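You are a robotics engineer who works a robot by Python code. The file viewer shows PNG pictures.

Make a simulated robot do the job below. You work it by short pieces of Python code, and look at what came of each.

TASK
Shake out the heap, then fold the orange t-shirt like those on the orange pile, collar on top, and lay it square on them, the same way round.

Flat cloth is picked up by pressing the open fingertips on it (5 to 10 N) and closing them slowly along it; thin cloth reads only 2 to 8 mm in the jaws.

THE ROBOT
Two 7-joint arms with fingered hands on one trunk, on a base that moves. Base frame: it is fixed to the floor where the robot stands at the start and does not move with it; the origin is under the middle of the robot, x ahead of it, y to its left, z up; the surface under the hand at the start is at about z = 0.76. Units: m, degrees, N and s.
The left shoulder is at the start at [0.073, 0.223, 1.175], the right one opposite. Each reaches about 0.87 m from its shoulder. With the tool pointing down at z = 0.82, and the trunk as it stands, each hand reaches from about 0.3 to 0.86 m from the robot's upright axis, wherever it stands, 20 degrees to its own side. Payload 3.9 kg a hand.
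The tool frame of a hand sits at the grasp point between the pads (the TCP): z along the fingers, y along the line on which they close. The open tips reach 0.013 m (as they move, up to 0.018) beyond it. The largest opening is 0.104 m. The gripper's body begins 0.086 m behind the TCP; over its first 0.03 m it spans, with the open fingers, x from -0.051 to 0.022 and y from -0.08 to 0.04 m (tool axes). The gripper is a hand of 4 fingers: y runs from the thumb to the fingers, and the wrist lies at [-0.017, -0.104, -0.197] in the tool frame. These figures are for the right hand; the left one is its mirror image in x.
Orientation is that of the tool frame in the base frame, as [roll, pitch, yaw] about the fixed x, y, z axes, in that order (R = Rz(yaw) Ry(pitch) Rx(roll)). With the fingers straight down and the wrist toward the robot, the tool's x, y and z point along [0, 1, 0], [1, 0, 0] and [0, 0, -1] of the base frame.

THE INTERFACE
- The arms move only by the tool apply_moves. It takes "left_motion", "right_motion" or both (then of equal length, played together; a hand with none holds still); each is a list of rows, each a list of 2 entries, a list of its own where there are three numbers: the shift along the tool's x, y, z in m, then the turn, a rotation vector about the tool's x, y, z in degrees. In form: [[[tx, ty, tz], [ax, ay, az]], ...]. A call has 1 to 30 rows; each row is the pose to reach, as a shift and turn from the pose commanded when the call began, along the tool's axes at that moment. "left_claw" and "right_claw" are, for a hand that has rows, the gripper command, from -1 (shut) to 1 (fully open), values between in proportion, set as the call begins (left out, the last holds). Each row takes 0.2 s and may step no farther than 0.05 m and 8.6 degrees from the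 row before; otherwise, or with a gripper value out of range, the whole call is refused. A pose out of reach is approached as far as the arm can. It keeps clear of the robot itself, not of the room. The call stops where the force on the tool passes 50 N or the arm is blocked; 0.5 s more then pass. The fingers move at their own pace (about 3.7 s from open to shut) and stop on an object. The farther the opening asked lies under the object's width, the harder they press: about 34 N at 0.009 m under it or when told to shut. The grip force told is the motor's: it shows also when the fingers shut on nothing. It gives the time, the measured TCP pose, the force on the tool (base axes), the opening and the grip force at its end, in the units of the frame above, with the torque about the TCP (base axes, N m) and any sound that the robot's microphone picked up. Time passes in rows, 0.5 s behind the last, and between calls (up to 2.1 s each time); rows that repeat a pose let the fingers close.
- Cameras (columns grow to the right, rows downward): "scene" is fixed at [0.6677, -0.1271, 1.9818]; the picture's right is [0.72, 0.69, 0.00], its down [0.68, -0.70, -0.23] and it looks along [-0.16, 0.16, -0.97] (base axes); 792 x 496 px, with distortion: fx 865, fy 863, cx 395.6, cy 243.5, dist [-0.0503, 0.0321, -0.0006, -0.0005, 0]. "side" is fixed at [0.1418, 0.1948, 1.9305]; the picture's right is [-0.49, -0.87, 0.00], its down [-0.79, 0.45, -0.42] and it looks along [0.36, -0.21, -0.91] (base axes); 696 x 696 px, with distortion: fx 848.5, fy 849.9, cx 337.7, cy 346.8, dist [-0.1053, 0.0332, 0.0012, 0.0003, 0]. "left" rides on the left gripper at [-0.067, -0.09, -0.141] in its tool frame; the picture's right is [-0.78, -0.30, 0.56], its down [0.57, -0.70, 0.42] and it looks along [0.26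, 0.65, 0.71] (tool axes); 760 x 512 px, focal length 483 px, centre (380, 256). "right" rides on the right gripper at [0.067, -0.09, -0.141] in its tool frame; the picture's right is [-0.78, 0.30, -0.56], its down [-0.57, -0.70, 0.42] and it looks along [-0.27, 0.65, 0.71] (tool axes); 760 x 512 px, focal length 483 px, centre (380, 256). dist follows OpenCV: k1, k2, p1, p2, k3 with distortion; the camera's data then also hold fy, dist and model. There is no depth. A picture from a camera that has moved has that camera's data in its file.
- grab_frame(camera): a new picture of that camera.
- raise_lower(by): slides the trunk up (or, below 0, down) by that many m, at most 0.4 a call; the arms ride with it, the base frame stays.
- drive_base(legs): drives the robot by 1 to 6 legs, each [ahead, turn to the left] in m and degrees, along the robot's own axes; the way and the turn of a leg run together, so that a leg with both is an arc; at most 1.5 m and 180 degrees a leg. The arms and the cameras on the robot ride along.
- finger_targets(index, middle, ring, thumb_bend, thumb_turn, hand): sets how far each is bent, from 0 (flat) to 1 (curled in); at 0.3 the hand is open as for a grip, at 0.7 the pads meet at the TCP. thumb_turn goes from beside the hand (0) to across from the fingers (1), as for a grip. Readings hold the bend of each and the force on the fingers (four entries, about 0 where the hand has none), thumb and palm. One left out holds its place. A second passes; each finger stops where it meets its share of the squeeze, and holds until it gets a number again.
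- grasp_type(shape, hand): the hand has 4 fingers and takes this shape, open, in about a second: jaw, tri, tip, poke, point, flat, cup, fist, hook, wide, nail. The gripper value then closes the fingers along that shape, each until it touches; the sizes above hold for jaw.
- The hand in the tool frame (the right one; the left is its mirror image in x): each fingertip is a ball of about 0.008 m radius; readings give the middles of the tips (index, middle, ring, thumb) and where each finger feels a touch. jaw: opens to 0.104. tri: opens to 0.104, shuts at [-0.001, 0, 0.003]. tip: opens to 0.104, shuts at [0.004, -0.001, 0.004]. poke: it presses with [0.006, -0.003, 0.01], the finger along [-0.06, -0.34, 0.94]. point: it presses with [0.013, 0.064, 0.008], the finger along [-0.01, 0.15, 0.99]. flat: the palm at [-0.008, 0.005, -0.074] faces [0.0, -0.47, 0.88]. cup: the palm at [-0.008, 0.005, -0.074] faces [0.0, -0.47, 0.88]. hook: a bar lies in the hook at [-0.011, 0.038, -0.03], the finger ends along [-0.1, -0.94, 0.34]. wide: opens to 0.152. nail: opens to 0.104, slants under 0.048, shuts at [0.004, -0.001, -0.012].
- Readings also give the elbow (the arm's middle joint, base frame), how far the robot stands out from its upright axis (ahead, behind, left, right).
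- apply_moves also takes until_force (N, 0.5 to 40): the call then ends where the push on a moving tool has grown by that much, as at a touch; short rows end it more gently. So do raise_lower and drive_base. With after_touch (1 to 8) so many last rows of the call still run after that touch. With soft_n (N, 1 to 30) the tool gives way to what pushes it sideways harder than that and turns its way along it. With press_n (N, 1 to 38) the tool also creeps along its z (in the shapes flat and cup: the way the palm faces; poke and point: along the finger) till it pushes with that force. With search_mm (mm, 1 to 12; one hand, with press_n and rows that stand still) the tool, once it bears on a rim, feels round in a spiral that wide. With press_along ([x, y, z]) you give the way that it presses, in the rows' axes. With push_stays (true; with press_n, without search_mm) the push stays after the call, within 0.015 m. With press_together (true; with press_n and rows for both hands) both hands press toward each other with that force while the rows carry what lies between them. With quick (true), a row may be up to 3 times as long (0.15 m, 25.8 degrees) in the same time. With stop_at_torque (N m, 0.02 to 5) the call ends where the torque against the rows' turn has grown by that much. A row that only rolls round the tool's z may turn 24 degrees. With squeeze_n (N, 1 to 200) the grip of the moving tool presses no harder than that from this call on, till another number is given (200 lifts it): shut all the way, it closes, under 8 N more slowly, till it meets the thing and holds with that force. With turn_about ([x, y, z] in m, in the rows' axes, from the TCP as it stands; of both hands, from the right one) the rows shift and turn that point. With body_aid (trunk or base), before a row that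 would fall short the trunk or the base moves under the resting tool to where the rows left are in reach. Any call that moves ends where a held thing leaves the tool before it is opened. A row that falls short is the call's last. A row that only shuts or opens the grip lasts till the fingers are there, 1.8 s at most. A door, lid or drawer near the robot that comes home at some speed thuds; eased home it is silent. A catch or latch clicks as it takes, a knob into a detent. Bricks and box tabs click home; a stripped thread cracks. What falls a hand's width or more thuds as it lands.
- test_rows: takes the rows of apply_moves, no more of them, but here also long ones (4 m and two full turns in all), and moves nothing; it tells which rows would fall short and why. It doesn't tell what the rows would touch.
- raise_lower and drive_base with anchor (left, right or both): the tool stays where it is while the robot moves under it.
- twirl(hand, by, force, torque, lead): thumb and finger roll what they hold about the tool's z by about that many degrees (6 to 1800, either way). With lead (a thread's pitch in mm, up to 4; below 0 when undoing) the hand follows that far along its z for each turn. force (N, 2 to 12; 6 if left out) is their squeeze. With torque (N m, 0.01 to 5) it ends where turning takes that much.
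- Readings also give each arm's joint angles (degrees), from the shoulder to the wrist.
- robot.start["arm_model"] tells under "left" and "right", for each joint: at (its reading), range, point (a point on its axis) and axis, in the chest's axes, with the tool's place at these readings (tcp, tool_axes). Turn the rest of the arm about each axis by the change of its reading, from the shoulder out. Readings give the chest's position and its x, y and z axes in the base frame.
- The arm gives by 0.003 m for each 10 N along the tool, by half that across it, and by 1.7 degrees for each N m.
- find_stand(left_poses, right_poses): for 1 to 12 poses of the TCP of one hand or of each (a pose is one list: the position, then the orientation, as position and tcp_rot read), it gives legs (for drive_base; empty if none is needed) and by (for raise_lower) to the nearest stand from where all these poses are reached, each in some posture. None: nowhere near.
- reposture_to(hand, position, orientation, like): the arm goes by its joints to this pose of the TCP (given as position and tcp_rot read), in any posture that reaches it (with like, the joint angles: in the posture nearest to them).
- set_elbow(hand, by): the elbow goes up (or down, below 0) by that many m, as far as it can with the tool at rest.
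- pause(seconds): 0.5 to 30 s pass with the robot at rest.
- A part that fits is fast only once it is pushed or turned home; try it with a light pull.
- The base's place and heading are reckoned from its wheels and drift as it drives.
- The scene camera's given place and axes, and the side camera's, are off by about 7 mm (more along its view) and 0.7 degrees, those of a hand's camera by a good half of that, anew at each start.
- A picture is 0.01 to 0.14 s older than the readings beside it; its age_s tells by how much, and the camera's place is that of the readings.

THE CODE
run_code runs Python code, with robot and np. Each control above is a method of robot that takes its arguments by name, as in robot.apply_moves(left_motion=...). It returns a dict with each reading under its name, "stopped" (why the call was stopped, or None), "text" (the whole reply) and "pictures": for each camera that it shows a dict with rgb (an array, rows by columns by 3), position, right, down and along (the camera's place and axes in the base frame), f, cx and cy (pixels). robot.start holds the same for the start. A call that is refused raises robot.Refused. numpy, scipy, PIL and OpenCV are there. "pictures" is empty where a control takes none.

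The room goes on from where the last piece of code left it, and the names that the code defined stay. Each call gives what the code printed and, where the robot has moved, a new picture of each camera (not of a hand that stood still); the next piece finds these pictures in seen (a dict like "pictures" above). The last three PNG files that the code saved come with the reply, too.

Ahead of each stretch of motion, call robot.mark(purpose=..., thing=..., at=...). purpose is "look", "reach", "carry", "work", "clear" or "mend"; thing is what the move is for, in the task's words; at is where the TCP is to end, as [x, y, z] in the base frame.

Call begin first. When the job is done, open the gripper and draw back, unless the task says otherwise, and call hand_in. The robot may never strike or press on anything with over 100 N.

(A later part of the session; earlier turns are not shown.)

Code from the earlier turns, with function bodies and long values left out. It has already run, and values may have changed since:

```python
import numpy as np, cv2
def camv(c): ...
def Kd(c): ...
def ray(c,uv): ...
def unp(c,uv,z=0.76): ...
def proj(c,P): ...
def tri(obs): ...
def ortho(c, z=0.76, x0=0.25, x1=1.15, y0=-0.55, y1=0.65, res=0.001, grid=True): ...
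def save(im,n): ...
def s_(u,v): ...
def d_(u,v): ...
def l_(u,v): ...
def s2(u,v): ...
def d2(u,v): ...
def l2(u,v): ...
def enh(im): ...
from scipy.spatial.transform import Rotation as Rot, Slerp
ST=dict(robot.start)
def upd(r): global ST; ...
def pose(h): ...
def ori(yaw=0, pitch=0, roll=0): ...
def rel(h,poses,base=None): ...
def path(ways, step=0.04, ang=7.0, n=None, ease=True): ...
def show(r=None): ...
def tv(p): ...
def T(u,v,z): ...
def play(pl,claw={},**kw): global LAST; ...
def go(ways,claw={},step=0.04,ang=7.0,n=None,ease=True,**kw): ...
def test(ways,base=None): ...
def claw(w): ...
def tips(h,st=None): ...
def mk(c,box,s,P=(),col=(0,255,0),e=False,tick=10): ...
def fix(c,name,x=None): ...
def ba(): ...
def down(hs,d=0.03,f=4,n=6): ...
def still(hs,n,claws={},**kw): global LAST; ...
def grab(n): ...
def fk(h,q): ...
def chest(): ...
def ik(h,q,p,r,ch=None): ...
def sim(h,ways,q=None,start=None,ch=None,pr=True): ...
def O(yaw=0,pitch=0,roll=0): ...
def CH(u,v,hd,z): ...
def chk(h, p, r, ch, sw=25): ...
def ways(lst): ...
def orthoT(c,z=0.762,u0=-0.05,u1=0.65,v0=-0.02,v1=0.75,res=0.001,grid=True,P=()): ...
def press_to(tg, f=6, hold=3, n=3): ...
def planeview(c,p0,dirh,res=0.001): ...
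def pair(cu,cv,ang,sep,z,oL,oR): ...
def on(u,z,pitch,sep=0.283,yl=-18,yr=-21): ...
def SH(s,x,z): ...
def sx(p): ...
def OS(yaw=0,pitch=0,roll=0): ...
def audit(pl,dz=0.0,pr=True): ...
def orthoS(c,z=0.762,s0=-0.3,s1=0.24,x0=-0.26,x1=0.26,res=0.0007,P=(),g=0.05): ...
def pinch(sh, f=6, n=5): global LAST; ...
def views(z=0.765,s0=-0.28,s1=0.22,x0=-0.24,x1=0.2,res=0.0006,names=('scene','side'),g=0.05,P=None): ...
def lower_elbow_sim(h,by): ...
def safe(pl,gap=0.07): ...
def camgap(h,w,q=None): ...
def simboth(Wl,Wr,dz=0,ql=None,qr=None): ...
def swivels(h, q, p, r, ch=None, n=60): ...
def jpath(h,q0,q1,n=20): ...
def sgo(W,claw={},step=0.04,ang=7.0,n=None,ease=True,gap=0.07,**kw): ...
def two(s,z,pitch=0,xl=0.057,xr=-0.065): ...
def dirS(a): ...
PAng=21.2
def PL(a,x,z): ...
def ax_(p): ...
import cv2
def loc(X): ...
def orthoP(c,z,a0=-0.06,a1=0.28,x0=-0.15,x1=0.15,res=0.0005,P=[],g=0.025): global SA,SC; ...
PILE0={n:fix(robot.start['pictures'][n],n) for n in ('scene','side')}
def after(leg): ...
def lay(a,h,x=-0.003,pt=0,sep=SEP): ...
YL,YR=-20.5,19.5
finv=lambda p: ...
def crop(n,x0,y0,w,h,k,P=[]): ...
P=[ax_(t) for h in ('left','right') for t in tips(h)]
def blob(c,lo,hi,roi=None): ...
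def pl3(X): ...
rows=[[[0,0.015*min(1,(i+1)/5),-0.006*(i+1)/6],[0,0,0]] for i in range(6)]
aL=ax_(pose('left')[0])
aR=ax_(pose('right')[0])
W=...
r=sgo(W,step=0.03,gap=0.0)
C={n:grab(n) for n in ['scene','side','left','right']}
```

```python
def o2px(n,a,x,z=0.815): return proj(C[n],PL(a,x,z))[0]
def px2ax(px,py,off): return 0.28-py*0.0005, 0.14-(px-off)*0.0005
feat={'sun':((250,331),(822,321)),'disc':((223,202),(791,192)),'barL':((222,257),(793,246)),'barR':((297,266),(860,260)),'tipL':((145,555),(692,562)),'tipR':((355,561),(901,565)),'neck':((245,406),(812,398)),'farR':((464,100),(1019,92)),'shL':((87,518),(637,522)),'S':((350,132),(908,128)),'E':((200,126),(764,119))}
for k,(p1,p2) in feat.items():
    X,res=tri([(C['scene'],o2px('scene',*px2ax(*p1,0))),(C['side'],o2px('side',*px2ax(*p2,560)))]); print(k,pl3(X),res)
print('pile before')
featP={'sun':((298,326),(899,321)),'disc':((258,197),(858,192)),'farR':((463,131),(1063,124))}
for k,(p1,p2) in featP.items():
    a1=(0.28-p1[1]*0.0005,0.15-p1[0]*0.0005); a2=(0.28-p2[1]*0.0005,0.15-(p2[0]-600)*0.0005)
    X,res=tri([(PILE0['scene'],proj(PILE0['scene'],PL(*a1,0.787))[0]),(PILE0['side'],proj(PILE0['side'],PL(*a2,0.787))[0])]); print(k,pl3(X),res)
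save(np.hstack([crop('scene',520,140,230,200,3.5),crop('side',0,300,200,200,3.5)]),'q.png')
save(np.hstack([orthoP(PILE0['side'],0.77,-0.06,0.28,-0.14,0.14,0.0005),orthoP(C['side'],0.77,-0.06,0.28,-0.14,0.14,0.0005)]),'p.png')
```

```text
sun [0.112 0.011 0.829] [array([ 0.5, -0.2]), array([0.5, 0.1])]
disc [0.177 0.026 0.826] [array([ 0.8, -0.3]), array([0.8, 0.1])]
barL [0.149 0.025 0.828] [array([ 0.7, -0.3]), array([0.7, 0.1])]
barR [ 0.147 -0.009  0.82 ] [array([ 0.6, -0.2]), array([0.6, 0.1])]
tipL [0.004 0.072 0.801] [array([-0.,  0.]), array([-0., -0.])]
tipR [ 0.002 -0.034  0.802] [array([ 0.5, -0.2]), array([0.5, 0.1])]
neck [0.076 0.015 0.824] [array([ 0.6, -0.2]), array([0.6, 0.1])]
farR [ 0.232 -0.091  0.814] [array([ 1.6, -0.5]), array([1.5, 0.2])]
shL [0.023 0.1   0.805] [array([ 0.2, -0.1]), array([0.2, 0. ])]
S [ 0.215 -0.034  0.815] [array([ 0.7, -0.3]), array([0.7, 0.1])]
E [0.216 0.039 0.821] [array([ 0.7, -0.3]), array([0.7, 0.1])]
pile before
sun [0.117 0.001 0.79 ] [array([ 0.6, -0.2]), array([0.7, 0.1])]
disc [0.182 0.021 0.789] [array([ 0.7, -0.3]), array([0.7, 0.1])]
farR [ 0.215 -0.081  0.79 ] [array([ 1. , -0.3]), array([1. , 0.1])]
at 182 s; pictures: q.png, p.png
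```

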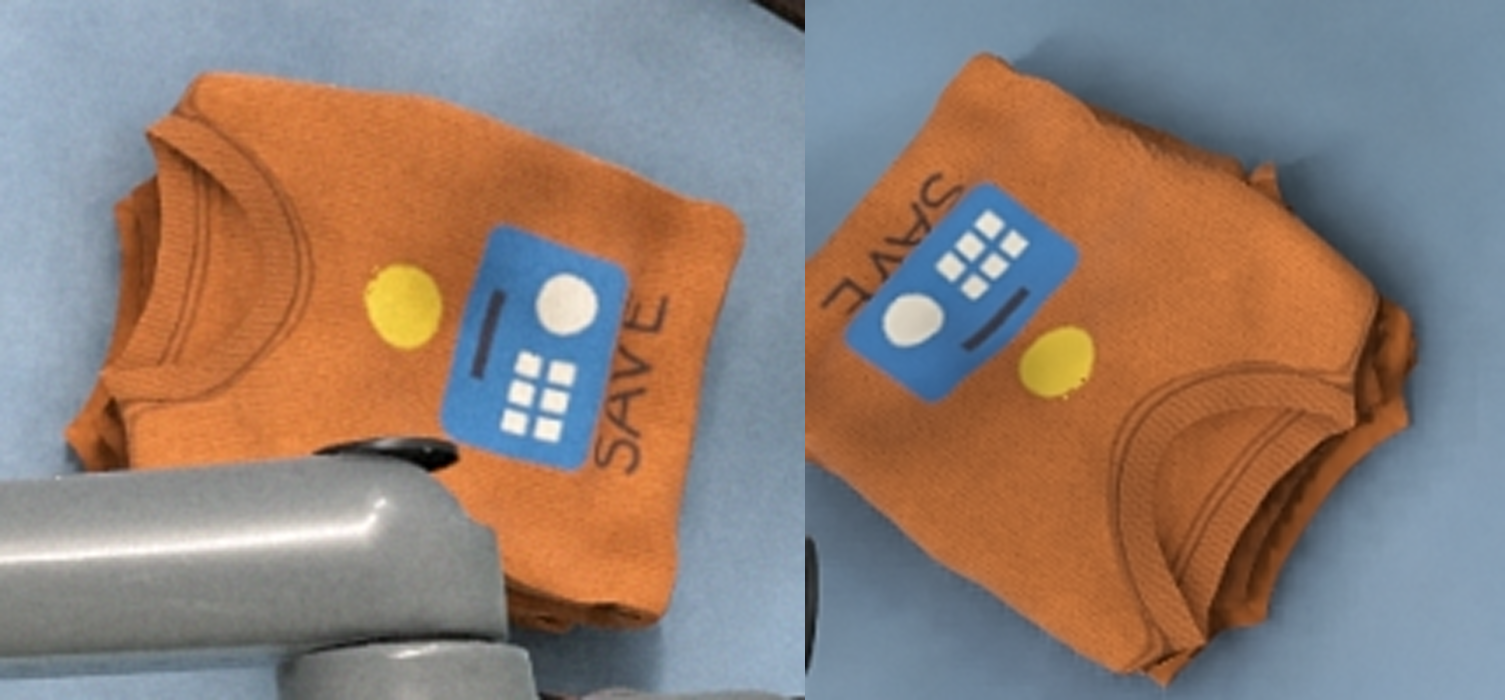

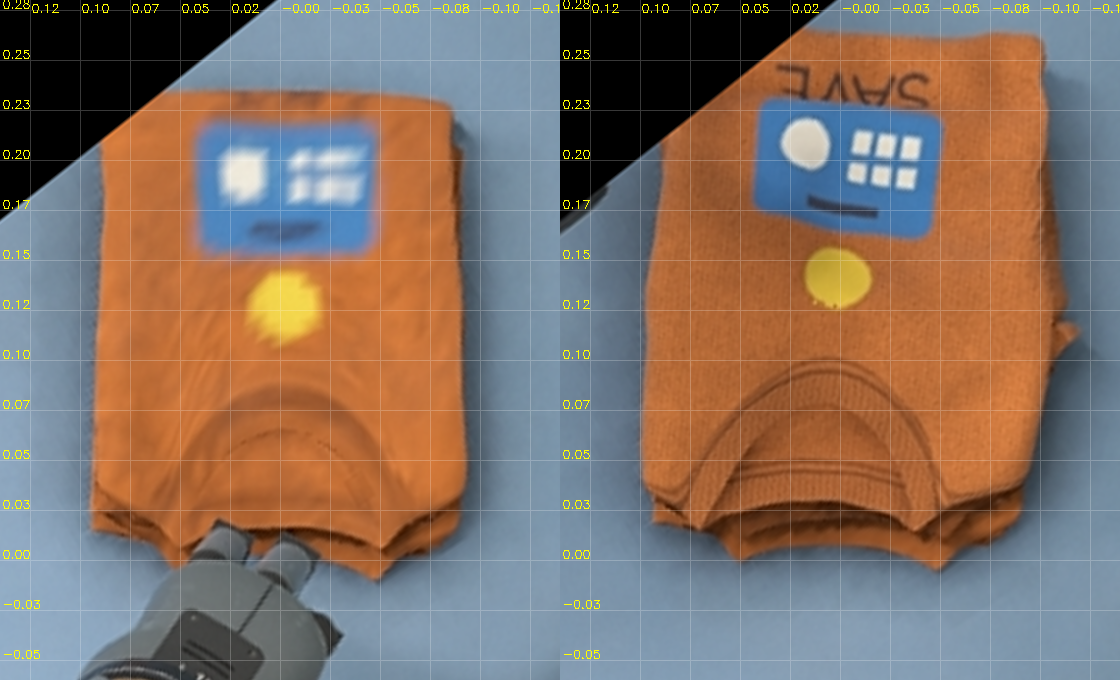

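```python
oL=O(PAng+8,0); oR=O(PAng-9,0)
Wq={'left':[(PL(0.075,0.142,0.85),O(PAng+3,2)),(PL(0.062,0.132,0.803),oL),(PL(0.062,0.1015,0.802),oL)],
    'right':[(PL(0.125,-0.145,0.856),O(PAng-5,2)),(PL(0.116,-0.134,0.808),oR),(PL(0.116,-0.0915,0.808),oR)]}
pl=path(Wq,0.03); audit(pl)
for h in Wq:
    p,r=Wq[h][-1]; print(h,[pl3(p+r.apply(t)) for t in ST[h+'_fingertips']])
    sim(h,Wq[h])
```

```text
left rows 10 margins [ 76.  35.  97.  40. 145.  40.  95.] err 0.0 elbow-wall 0.796 wrist-wall 0.619 elbow z 1.022 end q [ 13.  12. -50.  85. -19. -74.  77.]
right rows 10 margins [ 82.  34. 119.  56. 133.  58. 138.] err 0.0 elbow-wall 0.236 wrist-wall 0.366 elbow z 1.03 end q [ 16.  11. -28.  79.  -2. -55.  34.]
arm gap 0.015 ok True
left [array([0.086, 0.096, 0.798]), array([0.083, 0.115, 0.798]), array([0.08 , 0.135, 0.801]), array([0.038, 0.098, 0.798])]
left [0.599 0.403 0.85 ] q [ 11.  20. -46.  99. -14. -75.  68.] err 0.0 elb [0.17  0.462 1.028] wall elb 0.836 wrist 0.667
left [0.593 0.387 0.803] q [ 10.  16. -48.  90. -18. -73.  75.] err 0.0 elb [0.175 0.441 1.022] wall elb 0.814 wrist 0.647
left [0.609 0.361 0.802] q [ 13.  12. -50.  85. -19. -74.  77.] err 0.0 elb [0.195 0.426 1.022] wall elb 0.795 wrist 0.619
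right [array([ 0.14 , -0.087,  0.804]), array([ 0.137, -0.106,  0.805]), array([ 0.134, -0.126,  0.806]), array([ 0.092, -0.088,  0.805])]
right [0.793 0.185 0.856] q [ 17.  19. -24.  86.   9. -57.  24.] err 0.0 elb [ 0.417 -0.081  1.04 ] wall elb 0.24 wrist 0.401
right [0.78  0.19  0.808] q [ 16.  15. -25.  79.   3. -53.  30.] err 0.0 elb [ 0.406 -0.065  1.034] wall elb 0.258 wrist 0.417
right [0.757 0.226 0.808] q [ 16.  11. -28.  79.  -2. -55.  34.] err 0.0 elb [ 0.398 -0.047  1.03 ] wall elb 0.276 wrist 0.456
at 182 s; pictures: none, as the robot has not moved
```

```python
robot.mark(purpose='reach',thing='sides of the folded orange t-shirt',at=list(Wq['right'][1][0]))
r=sgo({h:w[:2] for h,w in Wq.items()},step=0.035,gap=0.005)
if not r['stopped']:
    robot.mark(purpose='work',thing='square the folded orange t-shirt on the pile',at=list(Wq['right'][2][0]))
    r=sgo({h:w[2:] for h,w in Wq.items()},n=5,gap=0.005)
C={n:grab(n) for n in ['scene','side','left','right']}
P=[ax_(t) for h in ('left','right') for t in tips(h)]
save(np.hstack([orthoP(C[n],0.81,-0.06,0.28,-0.14,0.14,0.0005,P) for n in ('scene','side')]),'p.png')
```

```text
left rows 7 margins [ 76.  39.  99.  40. 146.  40.  97.] err 0.0 elbow-wall 0.815 wrist-wall 0.647 elbow z 1.022 end q [ 11.  16. -48.  90. -18. -73.  75.]
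right rows 7 margins [ 82.  38. 121.  56. 134.  58. 142.] err 0.0 elbow-wall 0.236 wrist-wall 0.367 elbow z 1.034 end q [ 16.  15. -26.  79.   3. -53.  30.]
arm gap 0.07
t 183.6 stopped None
  left [0.5943, 0.3874, 0.802] [179.5, 0.1, 129.7] F [-0.1, 0.1, 0.6] w 0.0315 g 0.0 elb [0.1729, 0.44, 1.0221] q [10.2, 15.4, -48.0, 89.5, -18.4, -72.1, 75.2] wall 0.813
  right [0.7795, 0.1898, 0.8076] [179.6, 0.1, 112.9] F [0.4, 0.1, 0.0] w 0.0315 g 0.0 elb [0.4041, -0.065, 1.0328] q [15.6, 14.6, -25.3, 78.7, 2.0, -52.9, 30.0] wall 0.274
left rows 5 margins [ 77.  34.  98.  55. 145.  41.  95.] err 0.0001 elbow-wall 0.794 wrist-wall 0.619 elbow z 1.022 end q [ 13.  11. -49.  85. -19. -74.  77.]
right rows 5 margins [ 82.  34. 119.  65. 162.  60. 139.] err 0.0 elbow-wall 0.277 wrist-wall 0.422 elbow z 1.03 end q [ 16.  11. -28.  79.  -2. -55.  33.]
arm gap 0.015
t 185.0 stopped None
  left [0.6066, 0.3663, 0.8022] [-179.7, -0.6, 130.7] F [-7.5, 7.7, 3.7] w 0.0308 g 0.1 elb [0.1961, 0.4339, 1.025] q [14.2, 13.1, -50.8, 85.8, -17.1, -75.0, 78.1] wall 0.803
  right [0.7611, 0.2212, 0.809] [-179.9, 0.4, 112.3] F [8.7, -8.9, 1.2] w 0.03 g 0.0 elb [0.4041, -0.0538, 1.033] q [16.7, 13.1, -29.5, 78.5, -1.3, -55.0, 35.8] wall 0.285
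at 186 s; pictures: scene, right, left, side, p.png
```

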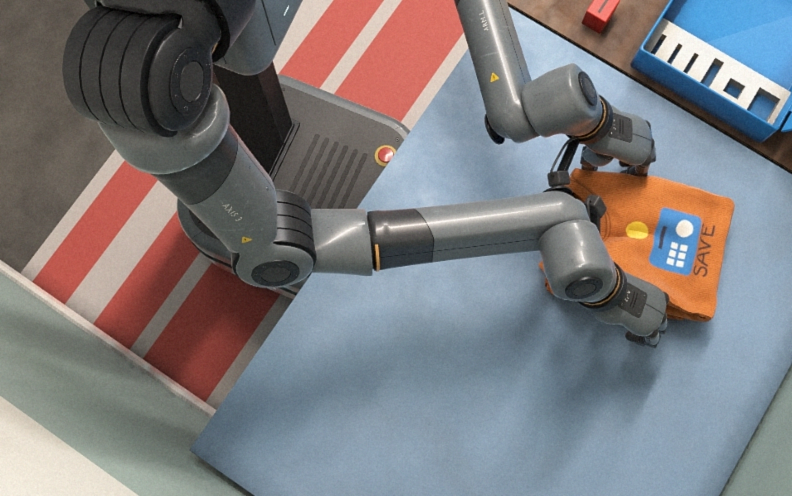

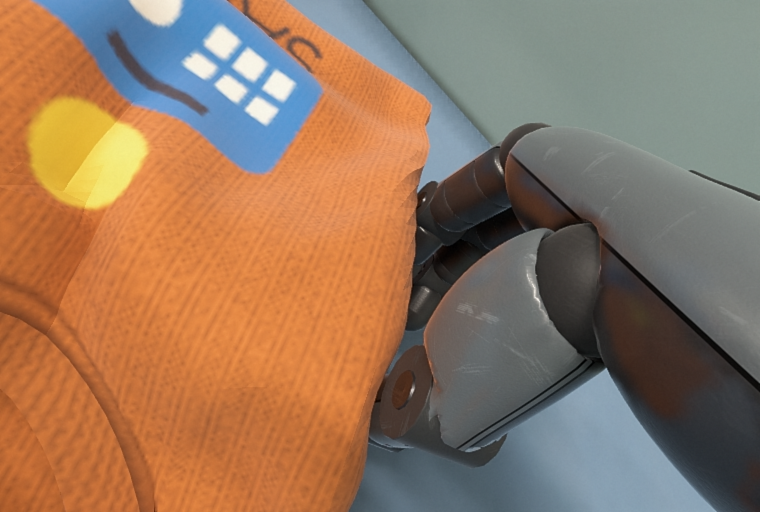

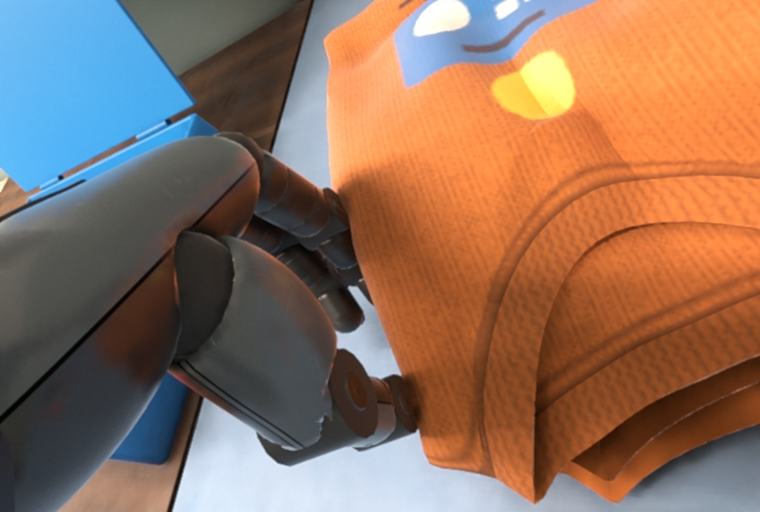

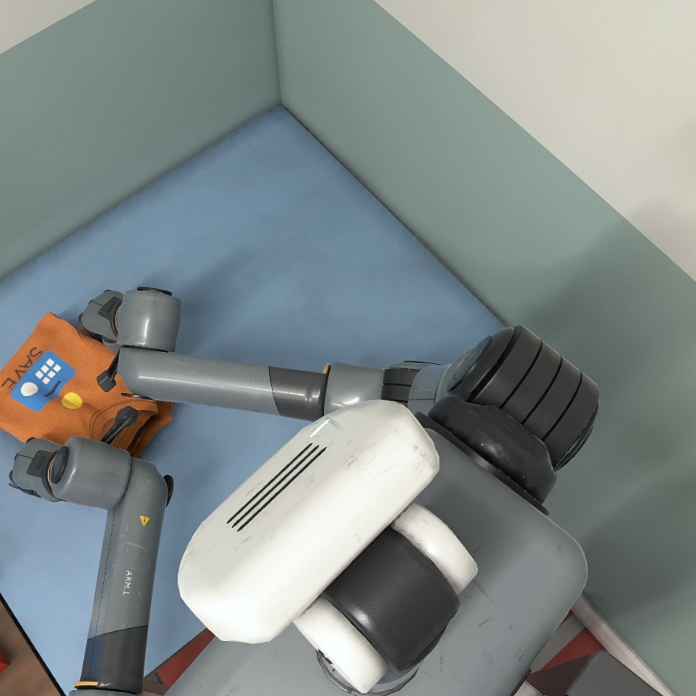

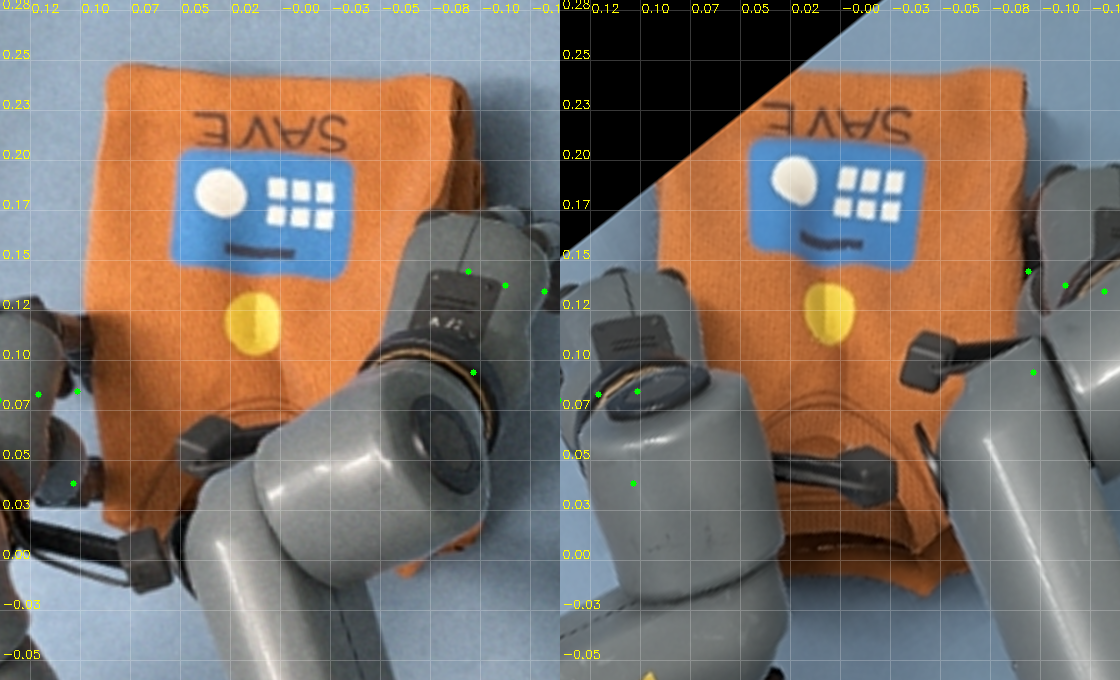

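```python
robot.mark(purpose='clear',thing='folded orange t-shirt on the pile',at=list(PL(0.07,-0.22,0.93)))
W={'left':[(PL(0.062,0.128,0.806),oL),(PL(0.055,0.16,0.86),O(PAng+0,3)),(PL(0.04,0.19,0.94),O(PAng-15,5))],
   'right':[(PL(0.116,-0.12,0.812),oR),(PL(0.11,-0.16,0.86),O(PAng-3,3)),(PL(0.10,-0.21,0.93),O(PAng+10,8))]}
r=sgo(W,step=0.03,gap=0.0)
C={n:grab(n) for n in ['scene','side','left','right']}
save(np.hstack([orthoP(C[n],0.815,-0.06,0.28,-0.14,0.14,0.0005) for n in ('scene','side')]),'p.png')
save(np.hstack([crop('scene',520,140,230,200,3.5),crop('side',0,300,200,200,3.5)]),'q.png')
```

```text
left rows 7 margins [ 71.  39.  97.  18. 147.  41.  95.] err 0.0 elbow-wall 0.815 wrist-wall 0.638 elbow z 1.025 end q [  5.  39. -42. 126.  -1. -73.  53.]
right rows 7 margins [ 79.  38. 119.  43. 128.  60. 138.] err 0.0 elbow-wall 0.165 wrist-wall 0.296 elbow z 1.035 end q [ 13.  37. -18. 101.  36. -54.   5.]
arm gap 0.045
t 188.4 stopped None
  left [0.5458, 0.4216, 0.9399] [174.8, 0.3, 106.1] F [0.0, 0.2, 0.4] w 0.0312 g 0.1 elb [0.1069, 0.5351, 1.064] q [4.8, 38.9, -42.2, 125.8, -0.8, -71.8, 52.6] wall 0.919
  right [0.8041, 0.1219, 0.9284] [172.0, -0.5, 132.3] F [0.3, -0.1, 0.0] w 0.0296 g 0.0 elb [0.427, -0.1699, 1.0742] q [12.8, 36.8, -18.7, 100.8, 36.3, -54.1, 5.0] wall 0.167
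at 188 s; pictures: scene, right, left, side, p.png, q.png
```

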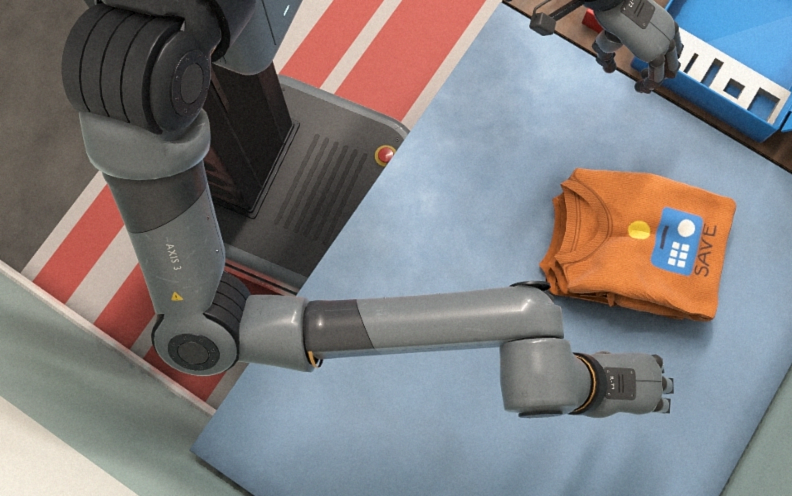

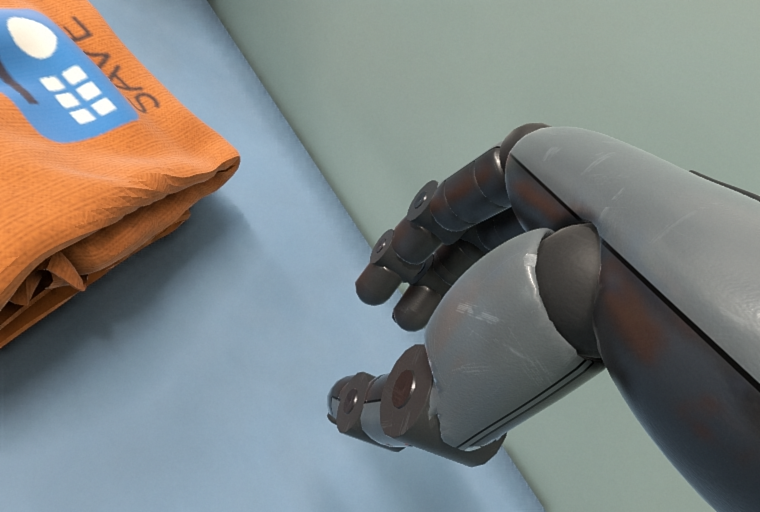

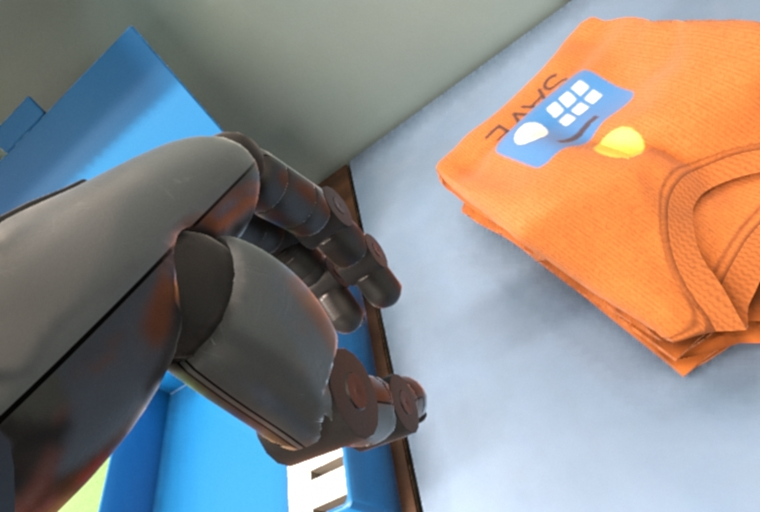

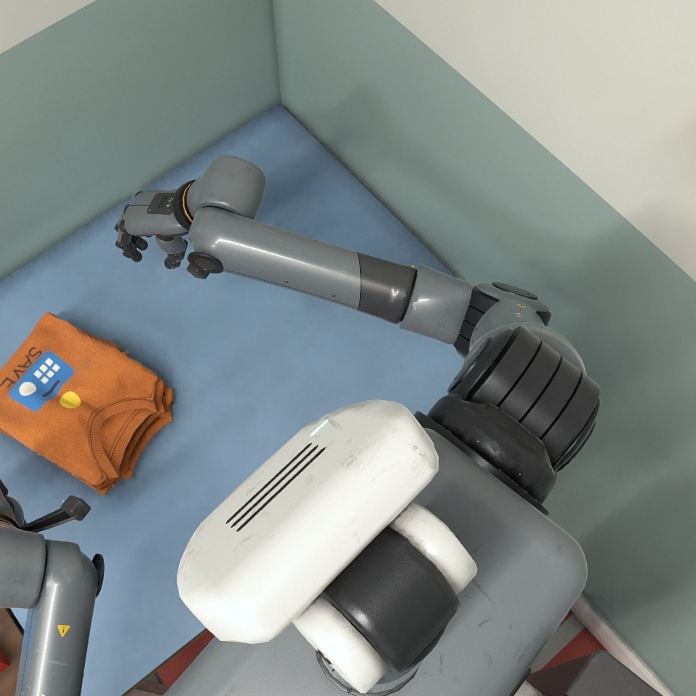

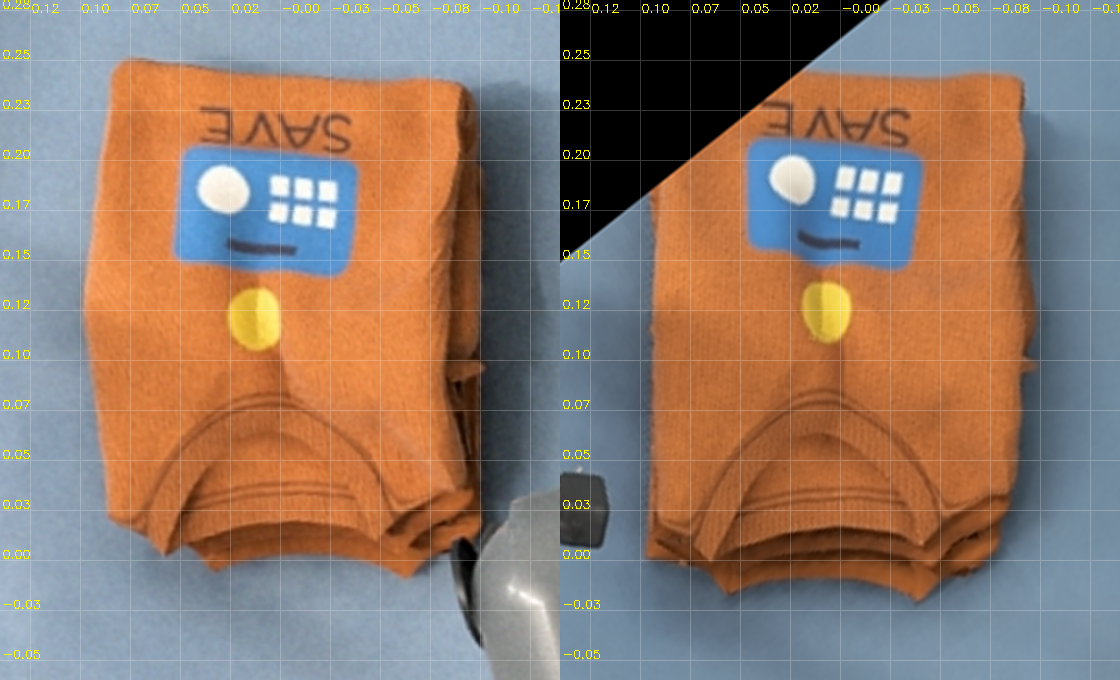

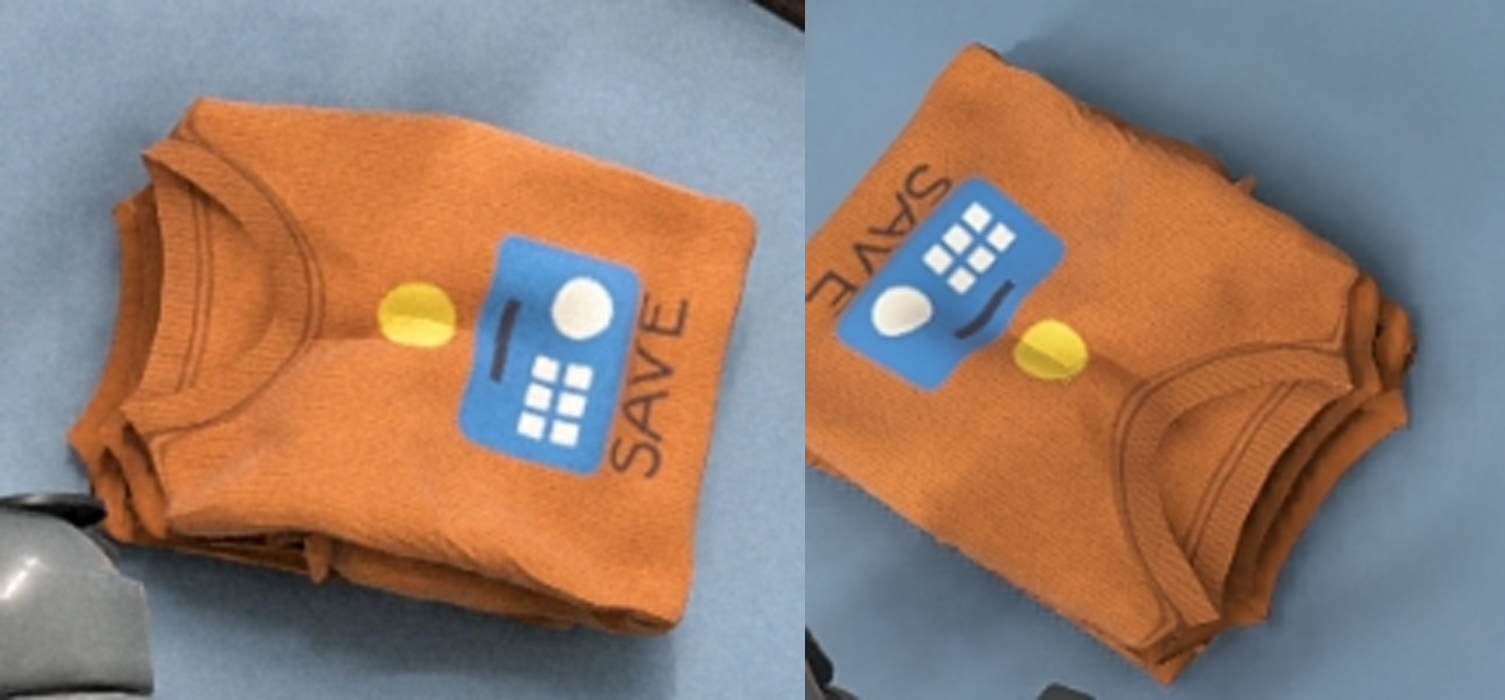

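```python
feat={'sun':((254,319),(826,312)),'disc':((223,189),(792,180)),'barL':((228,244),(798,233)),'barR':((297,251),(860,245)),'tipL':((166,554),(712,563)),'tipR':((381,542),(926,545)),'neck':((266,393),(830,390)),'farR':((466,85),(1022,80)),'shL':((107,518),(655,522)),'blueNR':((345,274),(908,268)),'blueNL':((175,260),(750,247)),'tab':((486,367),(1036,367))}
for k,(p1,p2) in feat.items():
    X,res=tri([(C['scene'],o2px('scene',*px2ax(*p1,0))),(C['side'],o2px('side',*px2ax(*p2,560)))]); print(k,pl3(X),res)
# edge heights from the hand cameras
for k,o in {'right edge':[('right',(60,232))],'left edge':[('left',(545,258))]}.items():
    n,uv=o[0]; p,d=ray(C[n],uv); d=d[0]
    print(k,[pl3(p+d*((z-p[2])/d[2])) for z in (0.80,0.81,0.82,0.83,0.84)])
PALM=np.array([-0.008,0.005,-0.074])
def palm_pose(a,x,z,yaw,pitch=27,h='right'):
    R=O(PAng+yaw,pitch); pa=PALM*np.array([1 if h=='right' else -1,1,1]); return PL(a,x,z)-R.apply(pa),R
for yaw,a,x in ((65,0.085,-0.055),(50,0.075,-0.045),(75,0.095,-0.055)):
    print('yaw',yaw)
    w=[palm_pose(a,x-0.03,0.90,yaw-8),palm_pose(a,x,0.85,yaw),palm_pose(a,x,0.81,yaw)]
    sim('right',w); p,R=w[-1]
    print(' cam',pl3(p+R.apply([0.067,-0.09,-0.141])),'wrist',pl3(p+R.apply([-0.017,-0.104,-0.197])),'tip',pl3(p+R.apply([-0.011,0.105,-0.019])))
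```

```text
sun [0.118 0.009 0.828] [array([ 0.1, -0. ]), array([0.1, 0. ])]
disc [0.183 0.025 0.826] [array([ 0.6, -0.2]), array([0.6, 0.1])]
barL [0.156 0.023 0.828] [array([ 0.8, -0.3]), array([0.8, 0.1])]
barR [ 0.154 -0.009  0.82 ] [array([ 0.6, -0.2]), array([0.6, 0.1])]
tipL [0.005 0.062 0.799] [array([-0.2,  0.1]), array([-0.2, -0. ])]
tipR [ 0.012 -0.046  0.801] [array([ 0.7, -0.2]), array([0.8, 0.1])]
neck [0.083 0.006 0.82 ] [array([ 0.1, -0. ]), array([0.1, 0. ])]
farR [ 0.239 -0.092  0.814] [array([ 1.1, -0.4]), array([1. , 0.2])]
shL [0.023 0.091 0.803] [array([ 0.3, -0.1]), array([0.4, 0. ])]
blueNR [ 0.143 -0.033  0.82 ] [array([ 0.6, -0.2]), array([0.6, 0.1])]
blueNL [0.146 0.047 0.833] [array([ 0.7, -0.3]), array([0.7, 0.1])]
tab [ 0.099 -0.101  0.807] [array([ 0.8, -0.3]), array([0.8, 0.1])]
right edge [array([ 0.128, -0.063,  0.8  ]), array([ 0.123, -0.067,  0.81 ]), array([ 0.117, -0.07 ,  0.82 ]), array([ 0.111, -0.074,  0.83 ]), array([ 0.105, -0.078,  0.84 ])]
left edge [array([0.116, 0.093, 0.8  ]), array([0.109, 0.095, 0.81 ]), array([0.102, 0.097, 0.82 ]), array([0.095, 0.099, 0.83 ]), array([0.088, 0.101, 0.84 ])]
yaw 65
right [0.72  0.245 0.832] q [ 21.  30. -25.  76.  96. -50. -74.] err 0.0 elb [ 0.452 -0.12   1.07 ] wall elb 0.163 wrist 0.338
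right [0.7   0.269 0.782] q [ 28.  22. -26.  58. 100. -57. -90.] err 0.0 elb [ 0.467 -0.068  1.071] wall elb 0.216 wrist 0.364
right [0.7   0.269 0.742] q [  34.   15.  -23.   37.  103.  -60. -103.] err 0.0 elb [ 0.482 -0.024  1.083] wall elb 0.263 wrist 0.364
 cam [-0.032 -0.128  0.827] wrist [ 0.029 -0.197  0.87 ] tip [0.136 0.047 0.806]
yaw 50
right [0.714 0.249 0.832] q [ 14.  34. -33.  89.  82. -29. -51.] err 0.0 elb [ 0.427 -0.153  1.066] wall elb 0.168 wrist 0.355
right [0.694 0.274 0.782] q [ 19.  27. -33.  75.  95. -36. -73.] err 0.0 elb [ 0.435 -0.11   1.056] wall elb 0.187 wrist 0.375
right [0.694 0.274 0.742] q [ 21.  21. -30.  62. 100. -38. -85.] err 0.0 elb [ 0.436 -0.081  1.051] wall elb 0.226 wrist 0.375
 cam [-0.056 -0.085  0.827] wrist [-0.016 -0.168  0.87 ] tip [0.151 0.04  0.806]
yaw 75
right [0.724 0.248 0.832] q [ 28.  27. -24.  64. 100. -62. -84.] err 0.0 elb [ 0.478 -0.088  1.082] wall elb 0.161 wrist 0.34
right [0.704 0.272 0.782] q [  40.   16.  -24.   36.  102.  -69. -103.] err 0.0 elb [ 0.502 -0.015  1.103] wall elb 0.242 wrist 0.37
right [0.704 0.272 0.742] q [  41.   10.  -11.   25.   90.  -72. -110.] err 0.02 elb [0.498 0.012 1.104] wall elb 0.313 wrist 0.371
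 cam [-0.007 -0.147  0.827] wrist [ 0.064 -0.205  0.87 ] tip [0.127 0.054 0.806]
at 188 s; pictures: none, as the robot has not moved
```

```python
w1=palm_pose(0.108,-0.075,0.915,48,28); w2=palm_pose(0.108,-0.04,0.862,58,30)
sim('right',[w1,w2,palm_pose(0.096,-0.04,0.805,58,30)])
pl=path({'right':[w1,w2]},0.035,7.0); ok=safe(pl,0.02); print(ok)
if ok:
    robot.mark(purpose='reach',thing='top of the folded orange t-shirt',at=list(w2[0]))
    r=upd(robot.grasp_type(shape='flat',hand='right')); print(r['right_fingertips'])
    pl=path({'right':[w1,w2]},0.035,7.0)
    if safe(pl,0.02):
        r=play(pl); show(r)
        print([pl3(t) for t in tips('right')])
```

```text
right [0.739 0.267 0.847] q [ 21.  30. -28.  80.  90. -39. -63.] err 0.0 elb [ 0.451 -0.119  1.069] wall elb 0.168 wrist 0.36
right [0.715 0.298 0.795] q [ 28.  20. -26.  59. 101. -50. -87.] err 0.0 elb [ 0.464 -0.06   1.068] wall elb 0.217 wrist 0.385
right [0.705 0.292 0.738] q [  33.   13.  -21.   37.  105.  -54. -104.] err 0.0 elb [ 0.473 -0.016  1.077] wall elb 0.271 wrist 0.38
right rows 10 margins [ 79.  43. 118.  43.  63.  63.  85.] err 0.0 elbow-wall 0.168 wrist-wall 0.305 elbow z 1.066 end q [ 28.  20. -26.  59. 101. -49. -87.]
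arm gap 0.189
True
[[0.0164, 0.0915, -0.0191], [-0.0111, 0.1014, -0.016], [-0.0377, 0.0929, -0.02], [0.0482, 0.0512, -0.0446]]
right rows 10 margins [ 79.  43. 118.  43.  63.  63.  85.] err 0.0 elbow-wall 0.169 wrist-wall 0.306 elbow z 1.066 end q [ 28.  20. -26.  59. 101. -49. -87.]
arm gap 0.188
t 191.8 stopped None
  left [0.5461, 0.4217, 0.9395] [174.8, 0.3, 106.2] F [0.1, 0.1, 0.4] w 0.0312 g 0.0 elb [0.108, 0.5351, 1.064] q [4.9, 38.8, -42.2, 125.7, -0.9, -71.8, 52.7] wall 0.919
  right [0.7142, 0.2977, 0.7961] [150.0, -0.2, -179.7] F [0.4, -0.1, 0.2] w 0.0 g 0.0 elb [0.4641, -0.061, 1.0679] q [27.4, 20.0, -25.8, 59.4, 100.3, -50.0, -86.5] wall 0.267
[array([0.141, 0.06 , 0.864]), array([0.17 , 0.057, 0.866]), array([0.189, 0.033, 0.866]), array([0.096, 0.035, 0.864])]
at 192 s; pictures: scene, right, side
```

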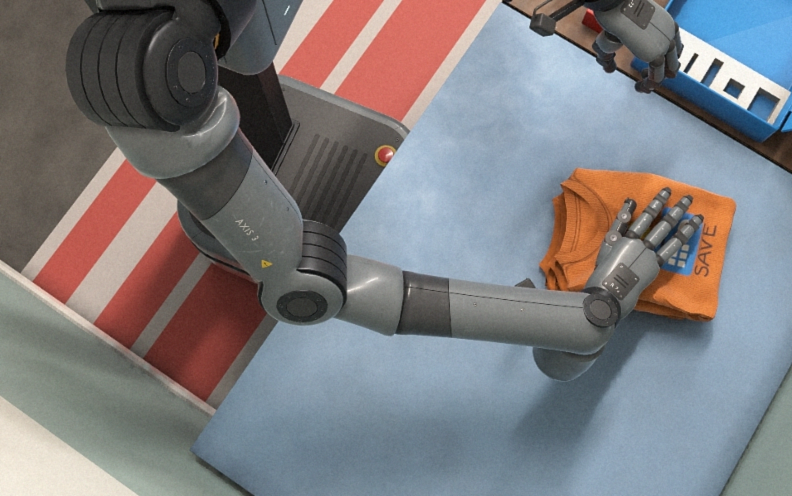

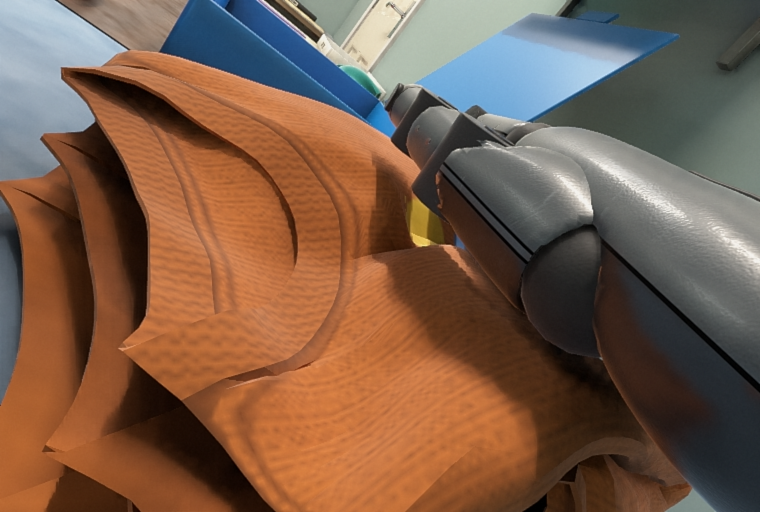

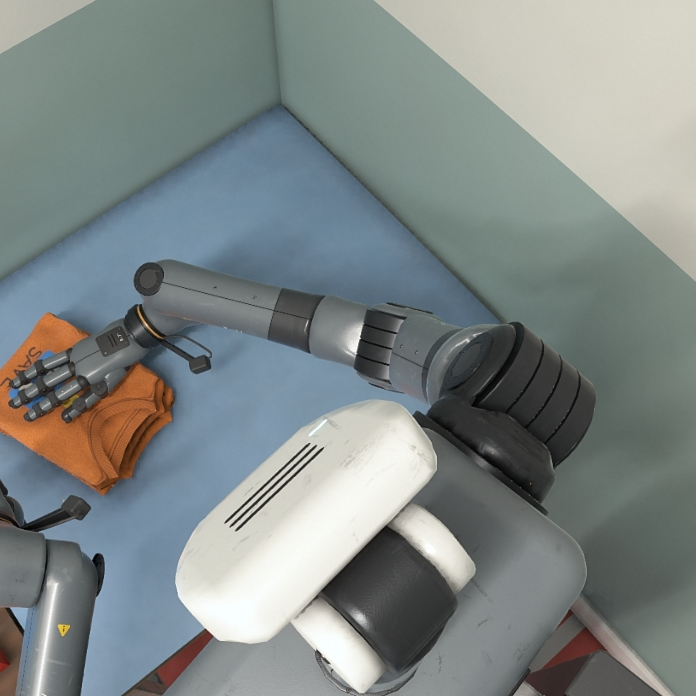

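```python
C={n:grab(n) for n in ['scene','side']}
cp,cr=chest(); q=np.array(ST['right_joint angles'],float)
pts=cr.apply(fk('right',q)[2])+cp; Wc=pts[5]
q2=q.copy(); q2[5]+=1
R1=fk('right',q)[1]; R2=fk('right',q2)[1]
R1=R1 if isinstance(R1,Rot) else Rot.from_matrix(R1); R2=R2 if isinstance(R2,Rot) else Rot.from_matrix(R2)
axv=cr.apply((R2*R1.inv()).as_rotvec()); axv/=np.linalg.norm(axv); print('wrist',pl3(Wc),'axis',axv.round(2))
P=[Wc+t*axv for t in (-0.1,-0.05,0,0.05,0.1)]
save(np.hstack([crop('scene',490,250,170,170,4,P),crop('side',80,230,170,170,4,P)]),'q.png')
```

```text
wrist [ 0.033 -0.178  0.915] axis [ 0.06 -0.39 -0.92]
at 192 s; pictures: q.png
```

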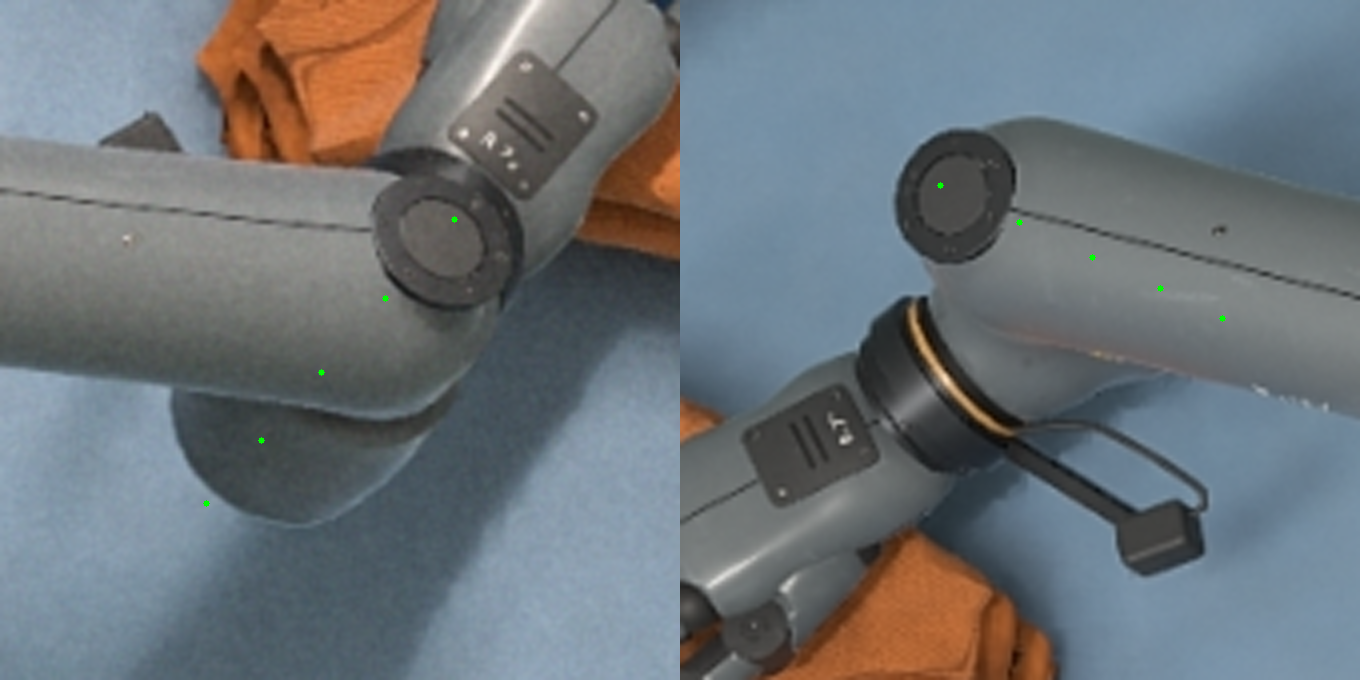

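```python
w1=palm_pose(0.100,-0.031,0.843,58,30); w2=palm_pose(0.089,-0.03,0.822,58,30)
robot.mark(purpose='work',thing='pat the folded orange t-shirt flat',at=list(palm_pose(0.089,-0.03,0.808,58,30)[0]))
r=sgo({'right':[w1,w2]},n=4,ease=False,gap=0.02)
if not r['stopped']:
    r=still(['right'],7,press_n=14); show(r); print(r['right_finger forces'])
p,R=pose('right'); print('palm',pl3(p+R.apply(PALM)))
C={n:grab(n) for n in ['scene','side']}
save(np.hstack([orthoP(C[n],0.81,-0.06,0.28,-0.14,0.14,0.0005) for n in ('scene','side')]),'p.png')
```

```text
right rows 4 margins [ 93.  39. 121.  50.  62.  65.  77.] err 0.0 elbow-wall 0.273 wrist-wall 0.387 elbow z 1.061 end q [ 27.  16. -25.  52. 102. -50. -95.]
arm gap 0.188
t 193.1 stopped None
  left [0.5457, 0.4215, 0.9397] [174.8, 0.3, 106.2] F [0.1, 0.2, 0.2] w 0.0312 g 0.0 elb [0.108, 0.5351, 1.064] q [4.9, 38.8, -42.2, 125.7, -0.9, -71.8, 52.7] wall 0.919
  right [0.6945, 0.2977, 0.7575] [149.4, 0.1, 179.6] F [1.4, 1.1, 4.7] w 0.0961 g 0.1 elb [0.4532, -0.0461, 1.0601] q [26.4, 15.9, -23.7, 52.4, 101.8, -49.9, -95.0] wall 0.284
t 195.2 stopped None
  left [0.5448, 0.4211, 0.9401] [174.8, 0.3, 106.2] F [0.3, 0.2, 0.2] w 0.0312 g 0.0 elb [0.108, 0.5351, 1.064] q [4.9, 38.8, -42.2, 125.7, -0.9, -71.8, 52.7] wall 0.919
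  right [0.6946, 0.2988, 0.7551] [148.7, 0.1, 179.6] F [1.5, -0.7, 14.5] w 0.0 g 0.1 elb [0.4551, -0.039, 1.0611] q [27.3, 14.9, -22.6, 49.6, 102.8, -50.9, -97.5] wall 0.29
[0.0, 0.0, 0.0, 0.1, 0.0, 0.1]
palm [ 0.09  -0.03   0.821]
at 196 s; pictures: scene, right, side, p.png
```

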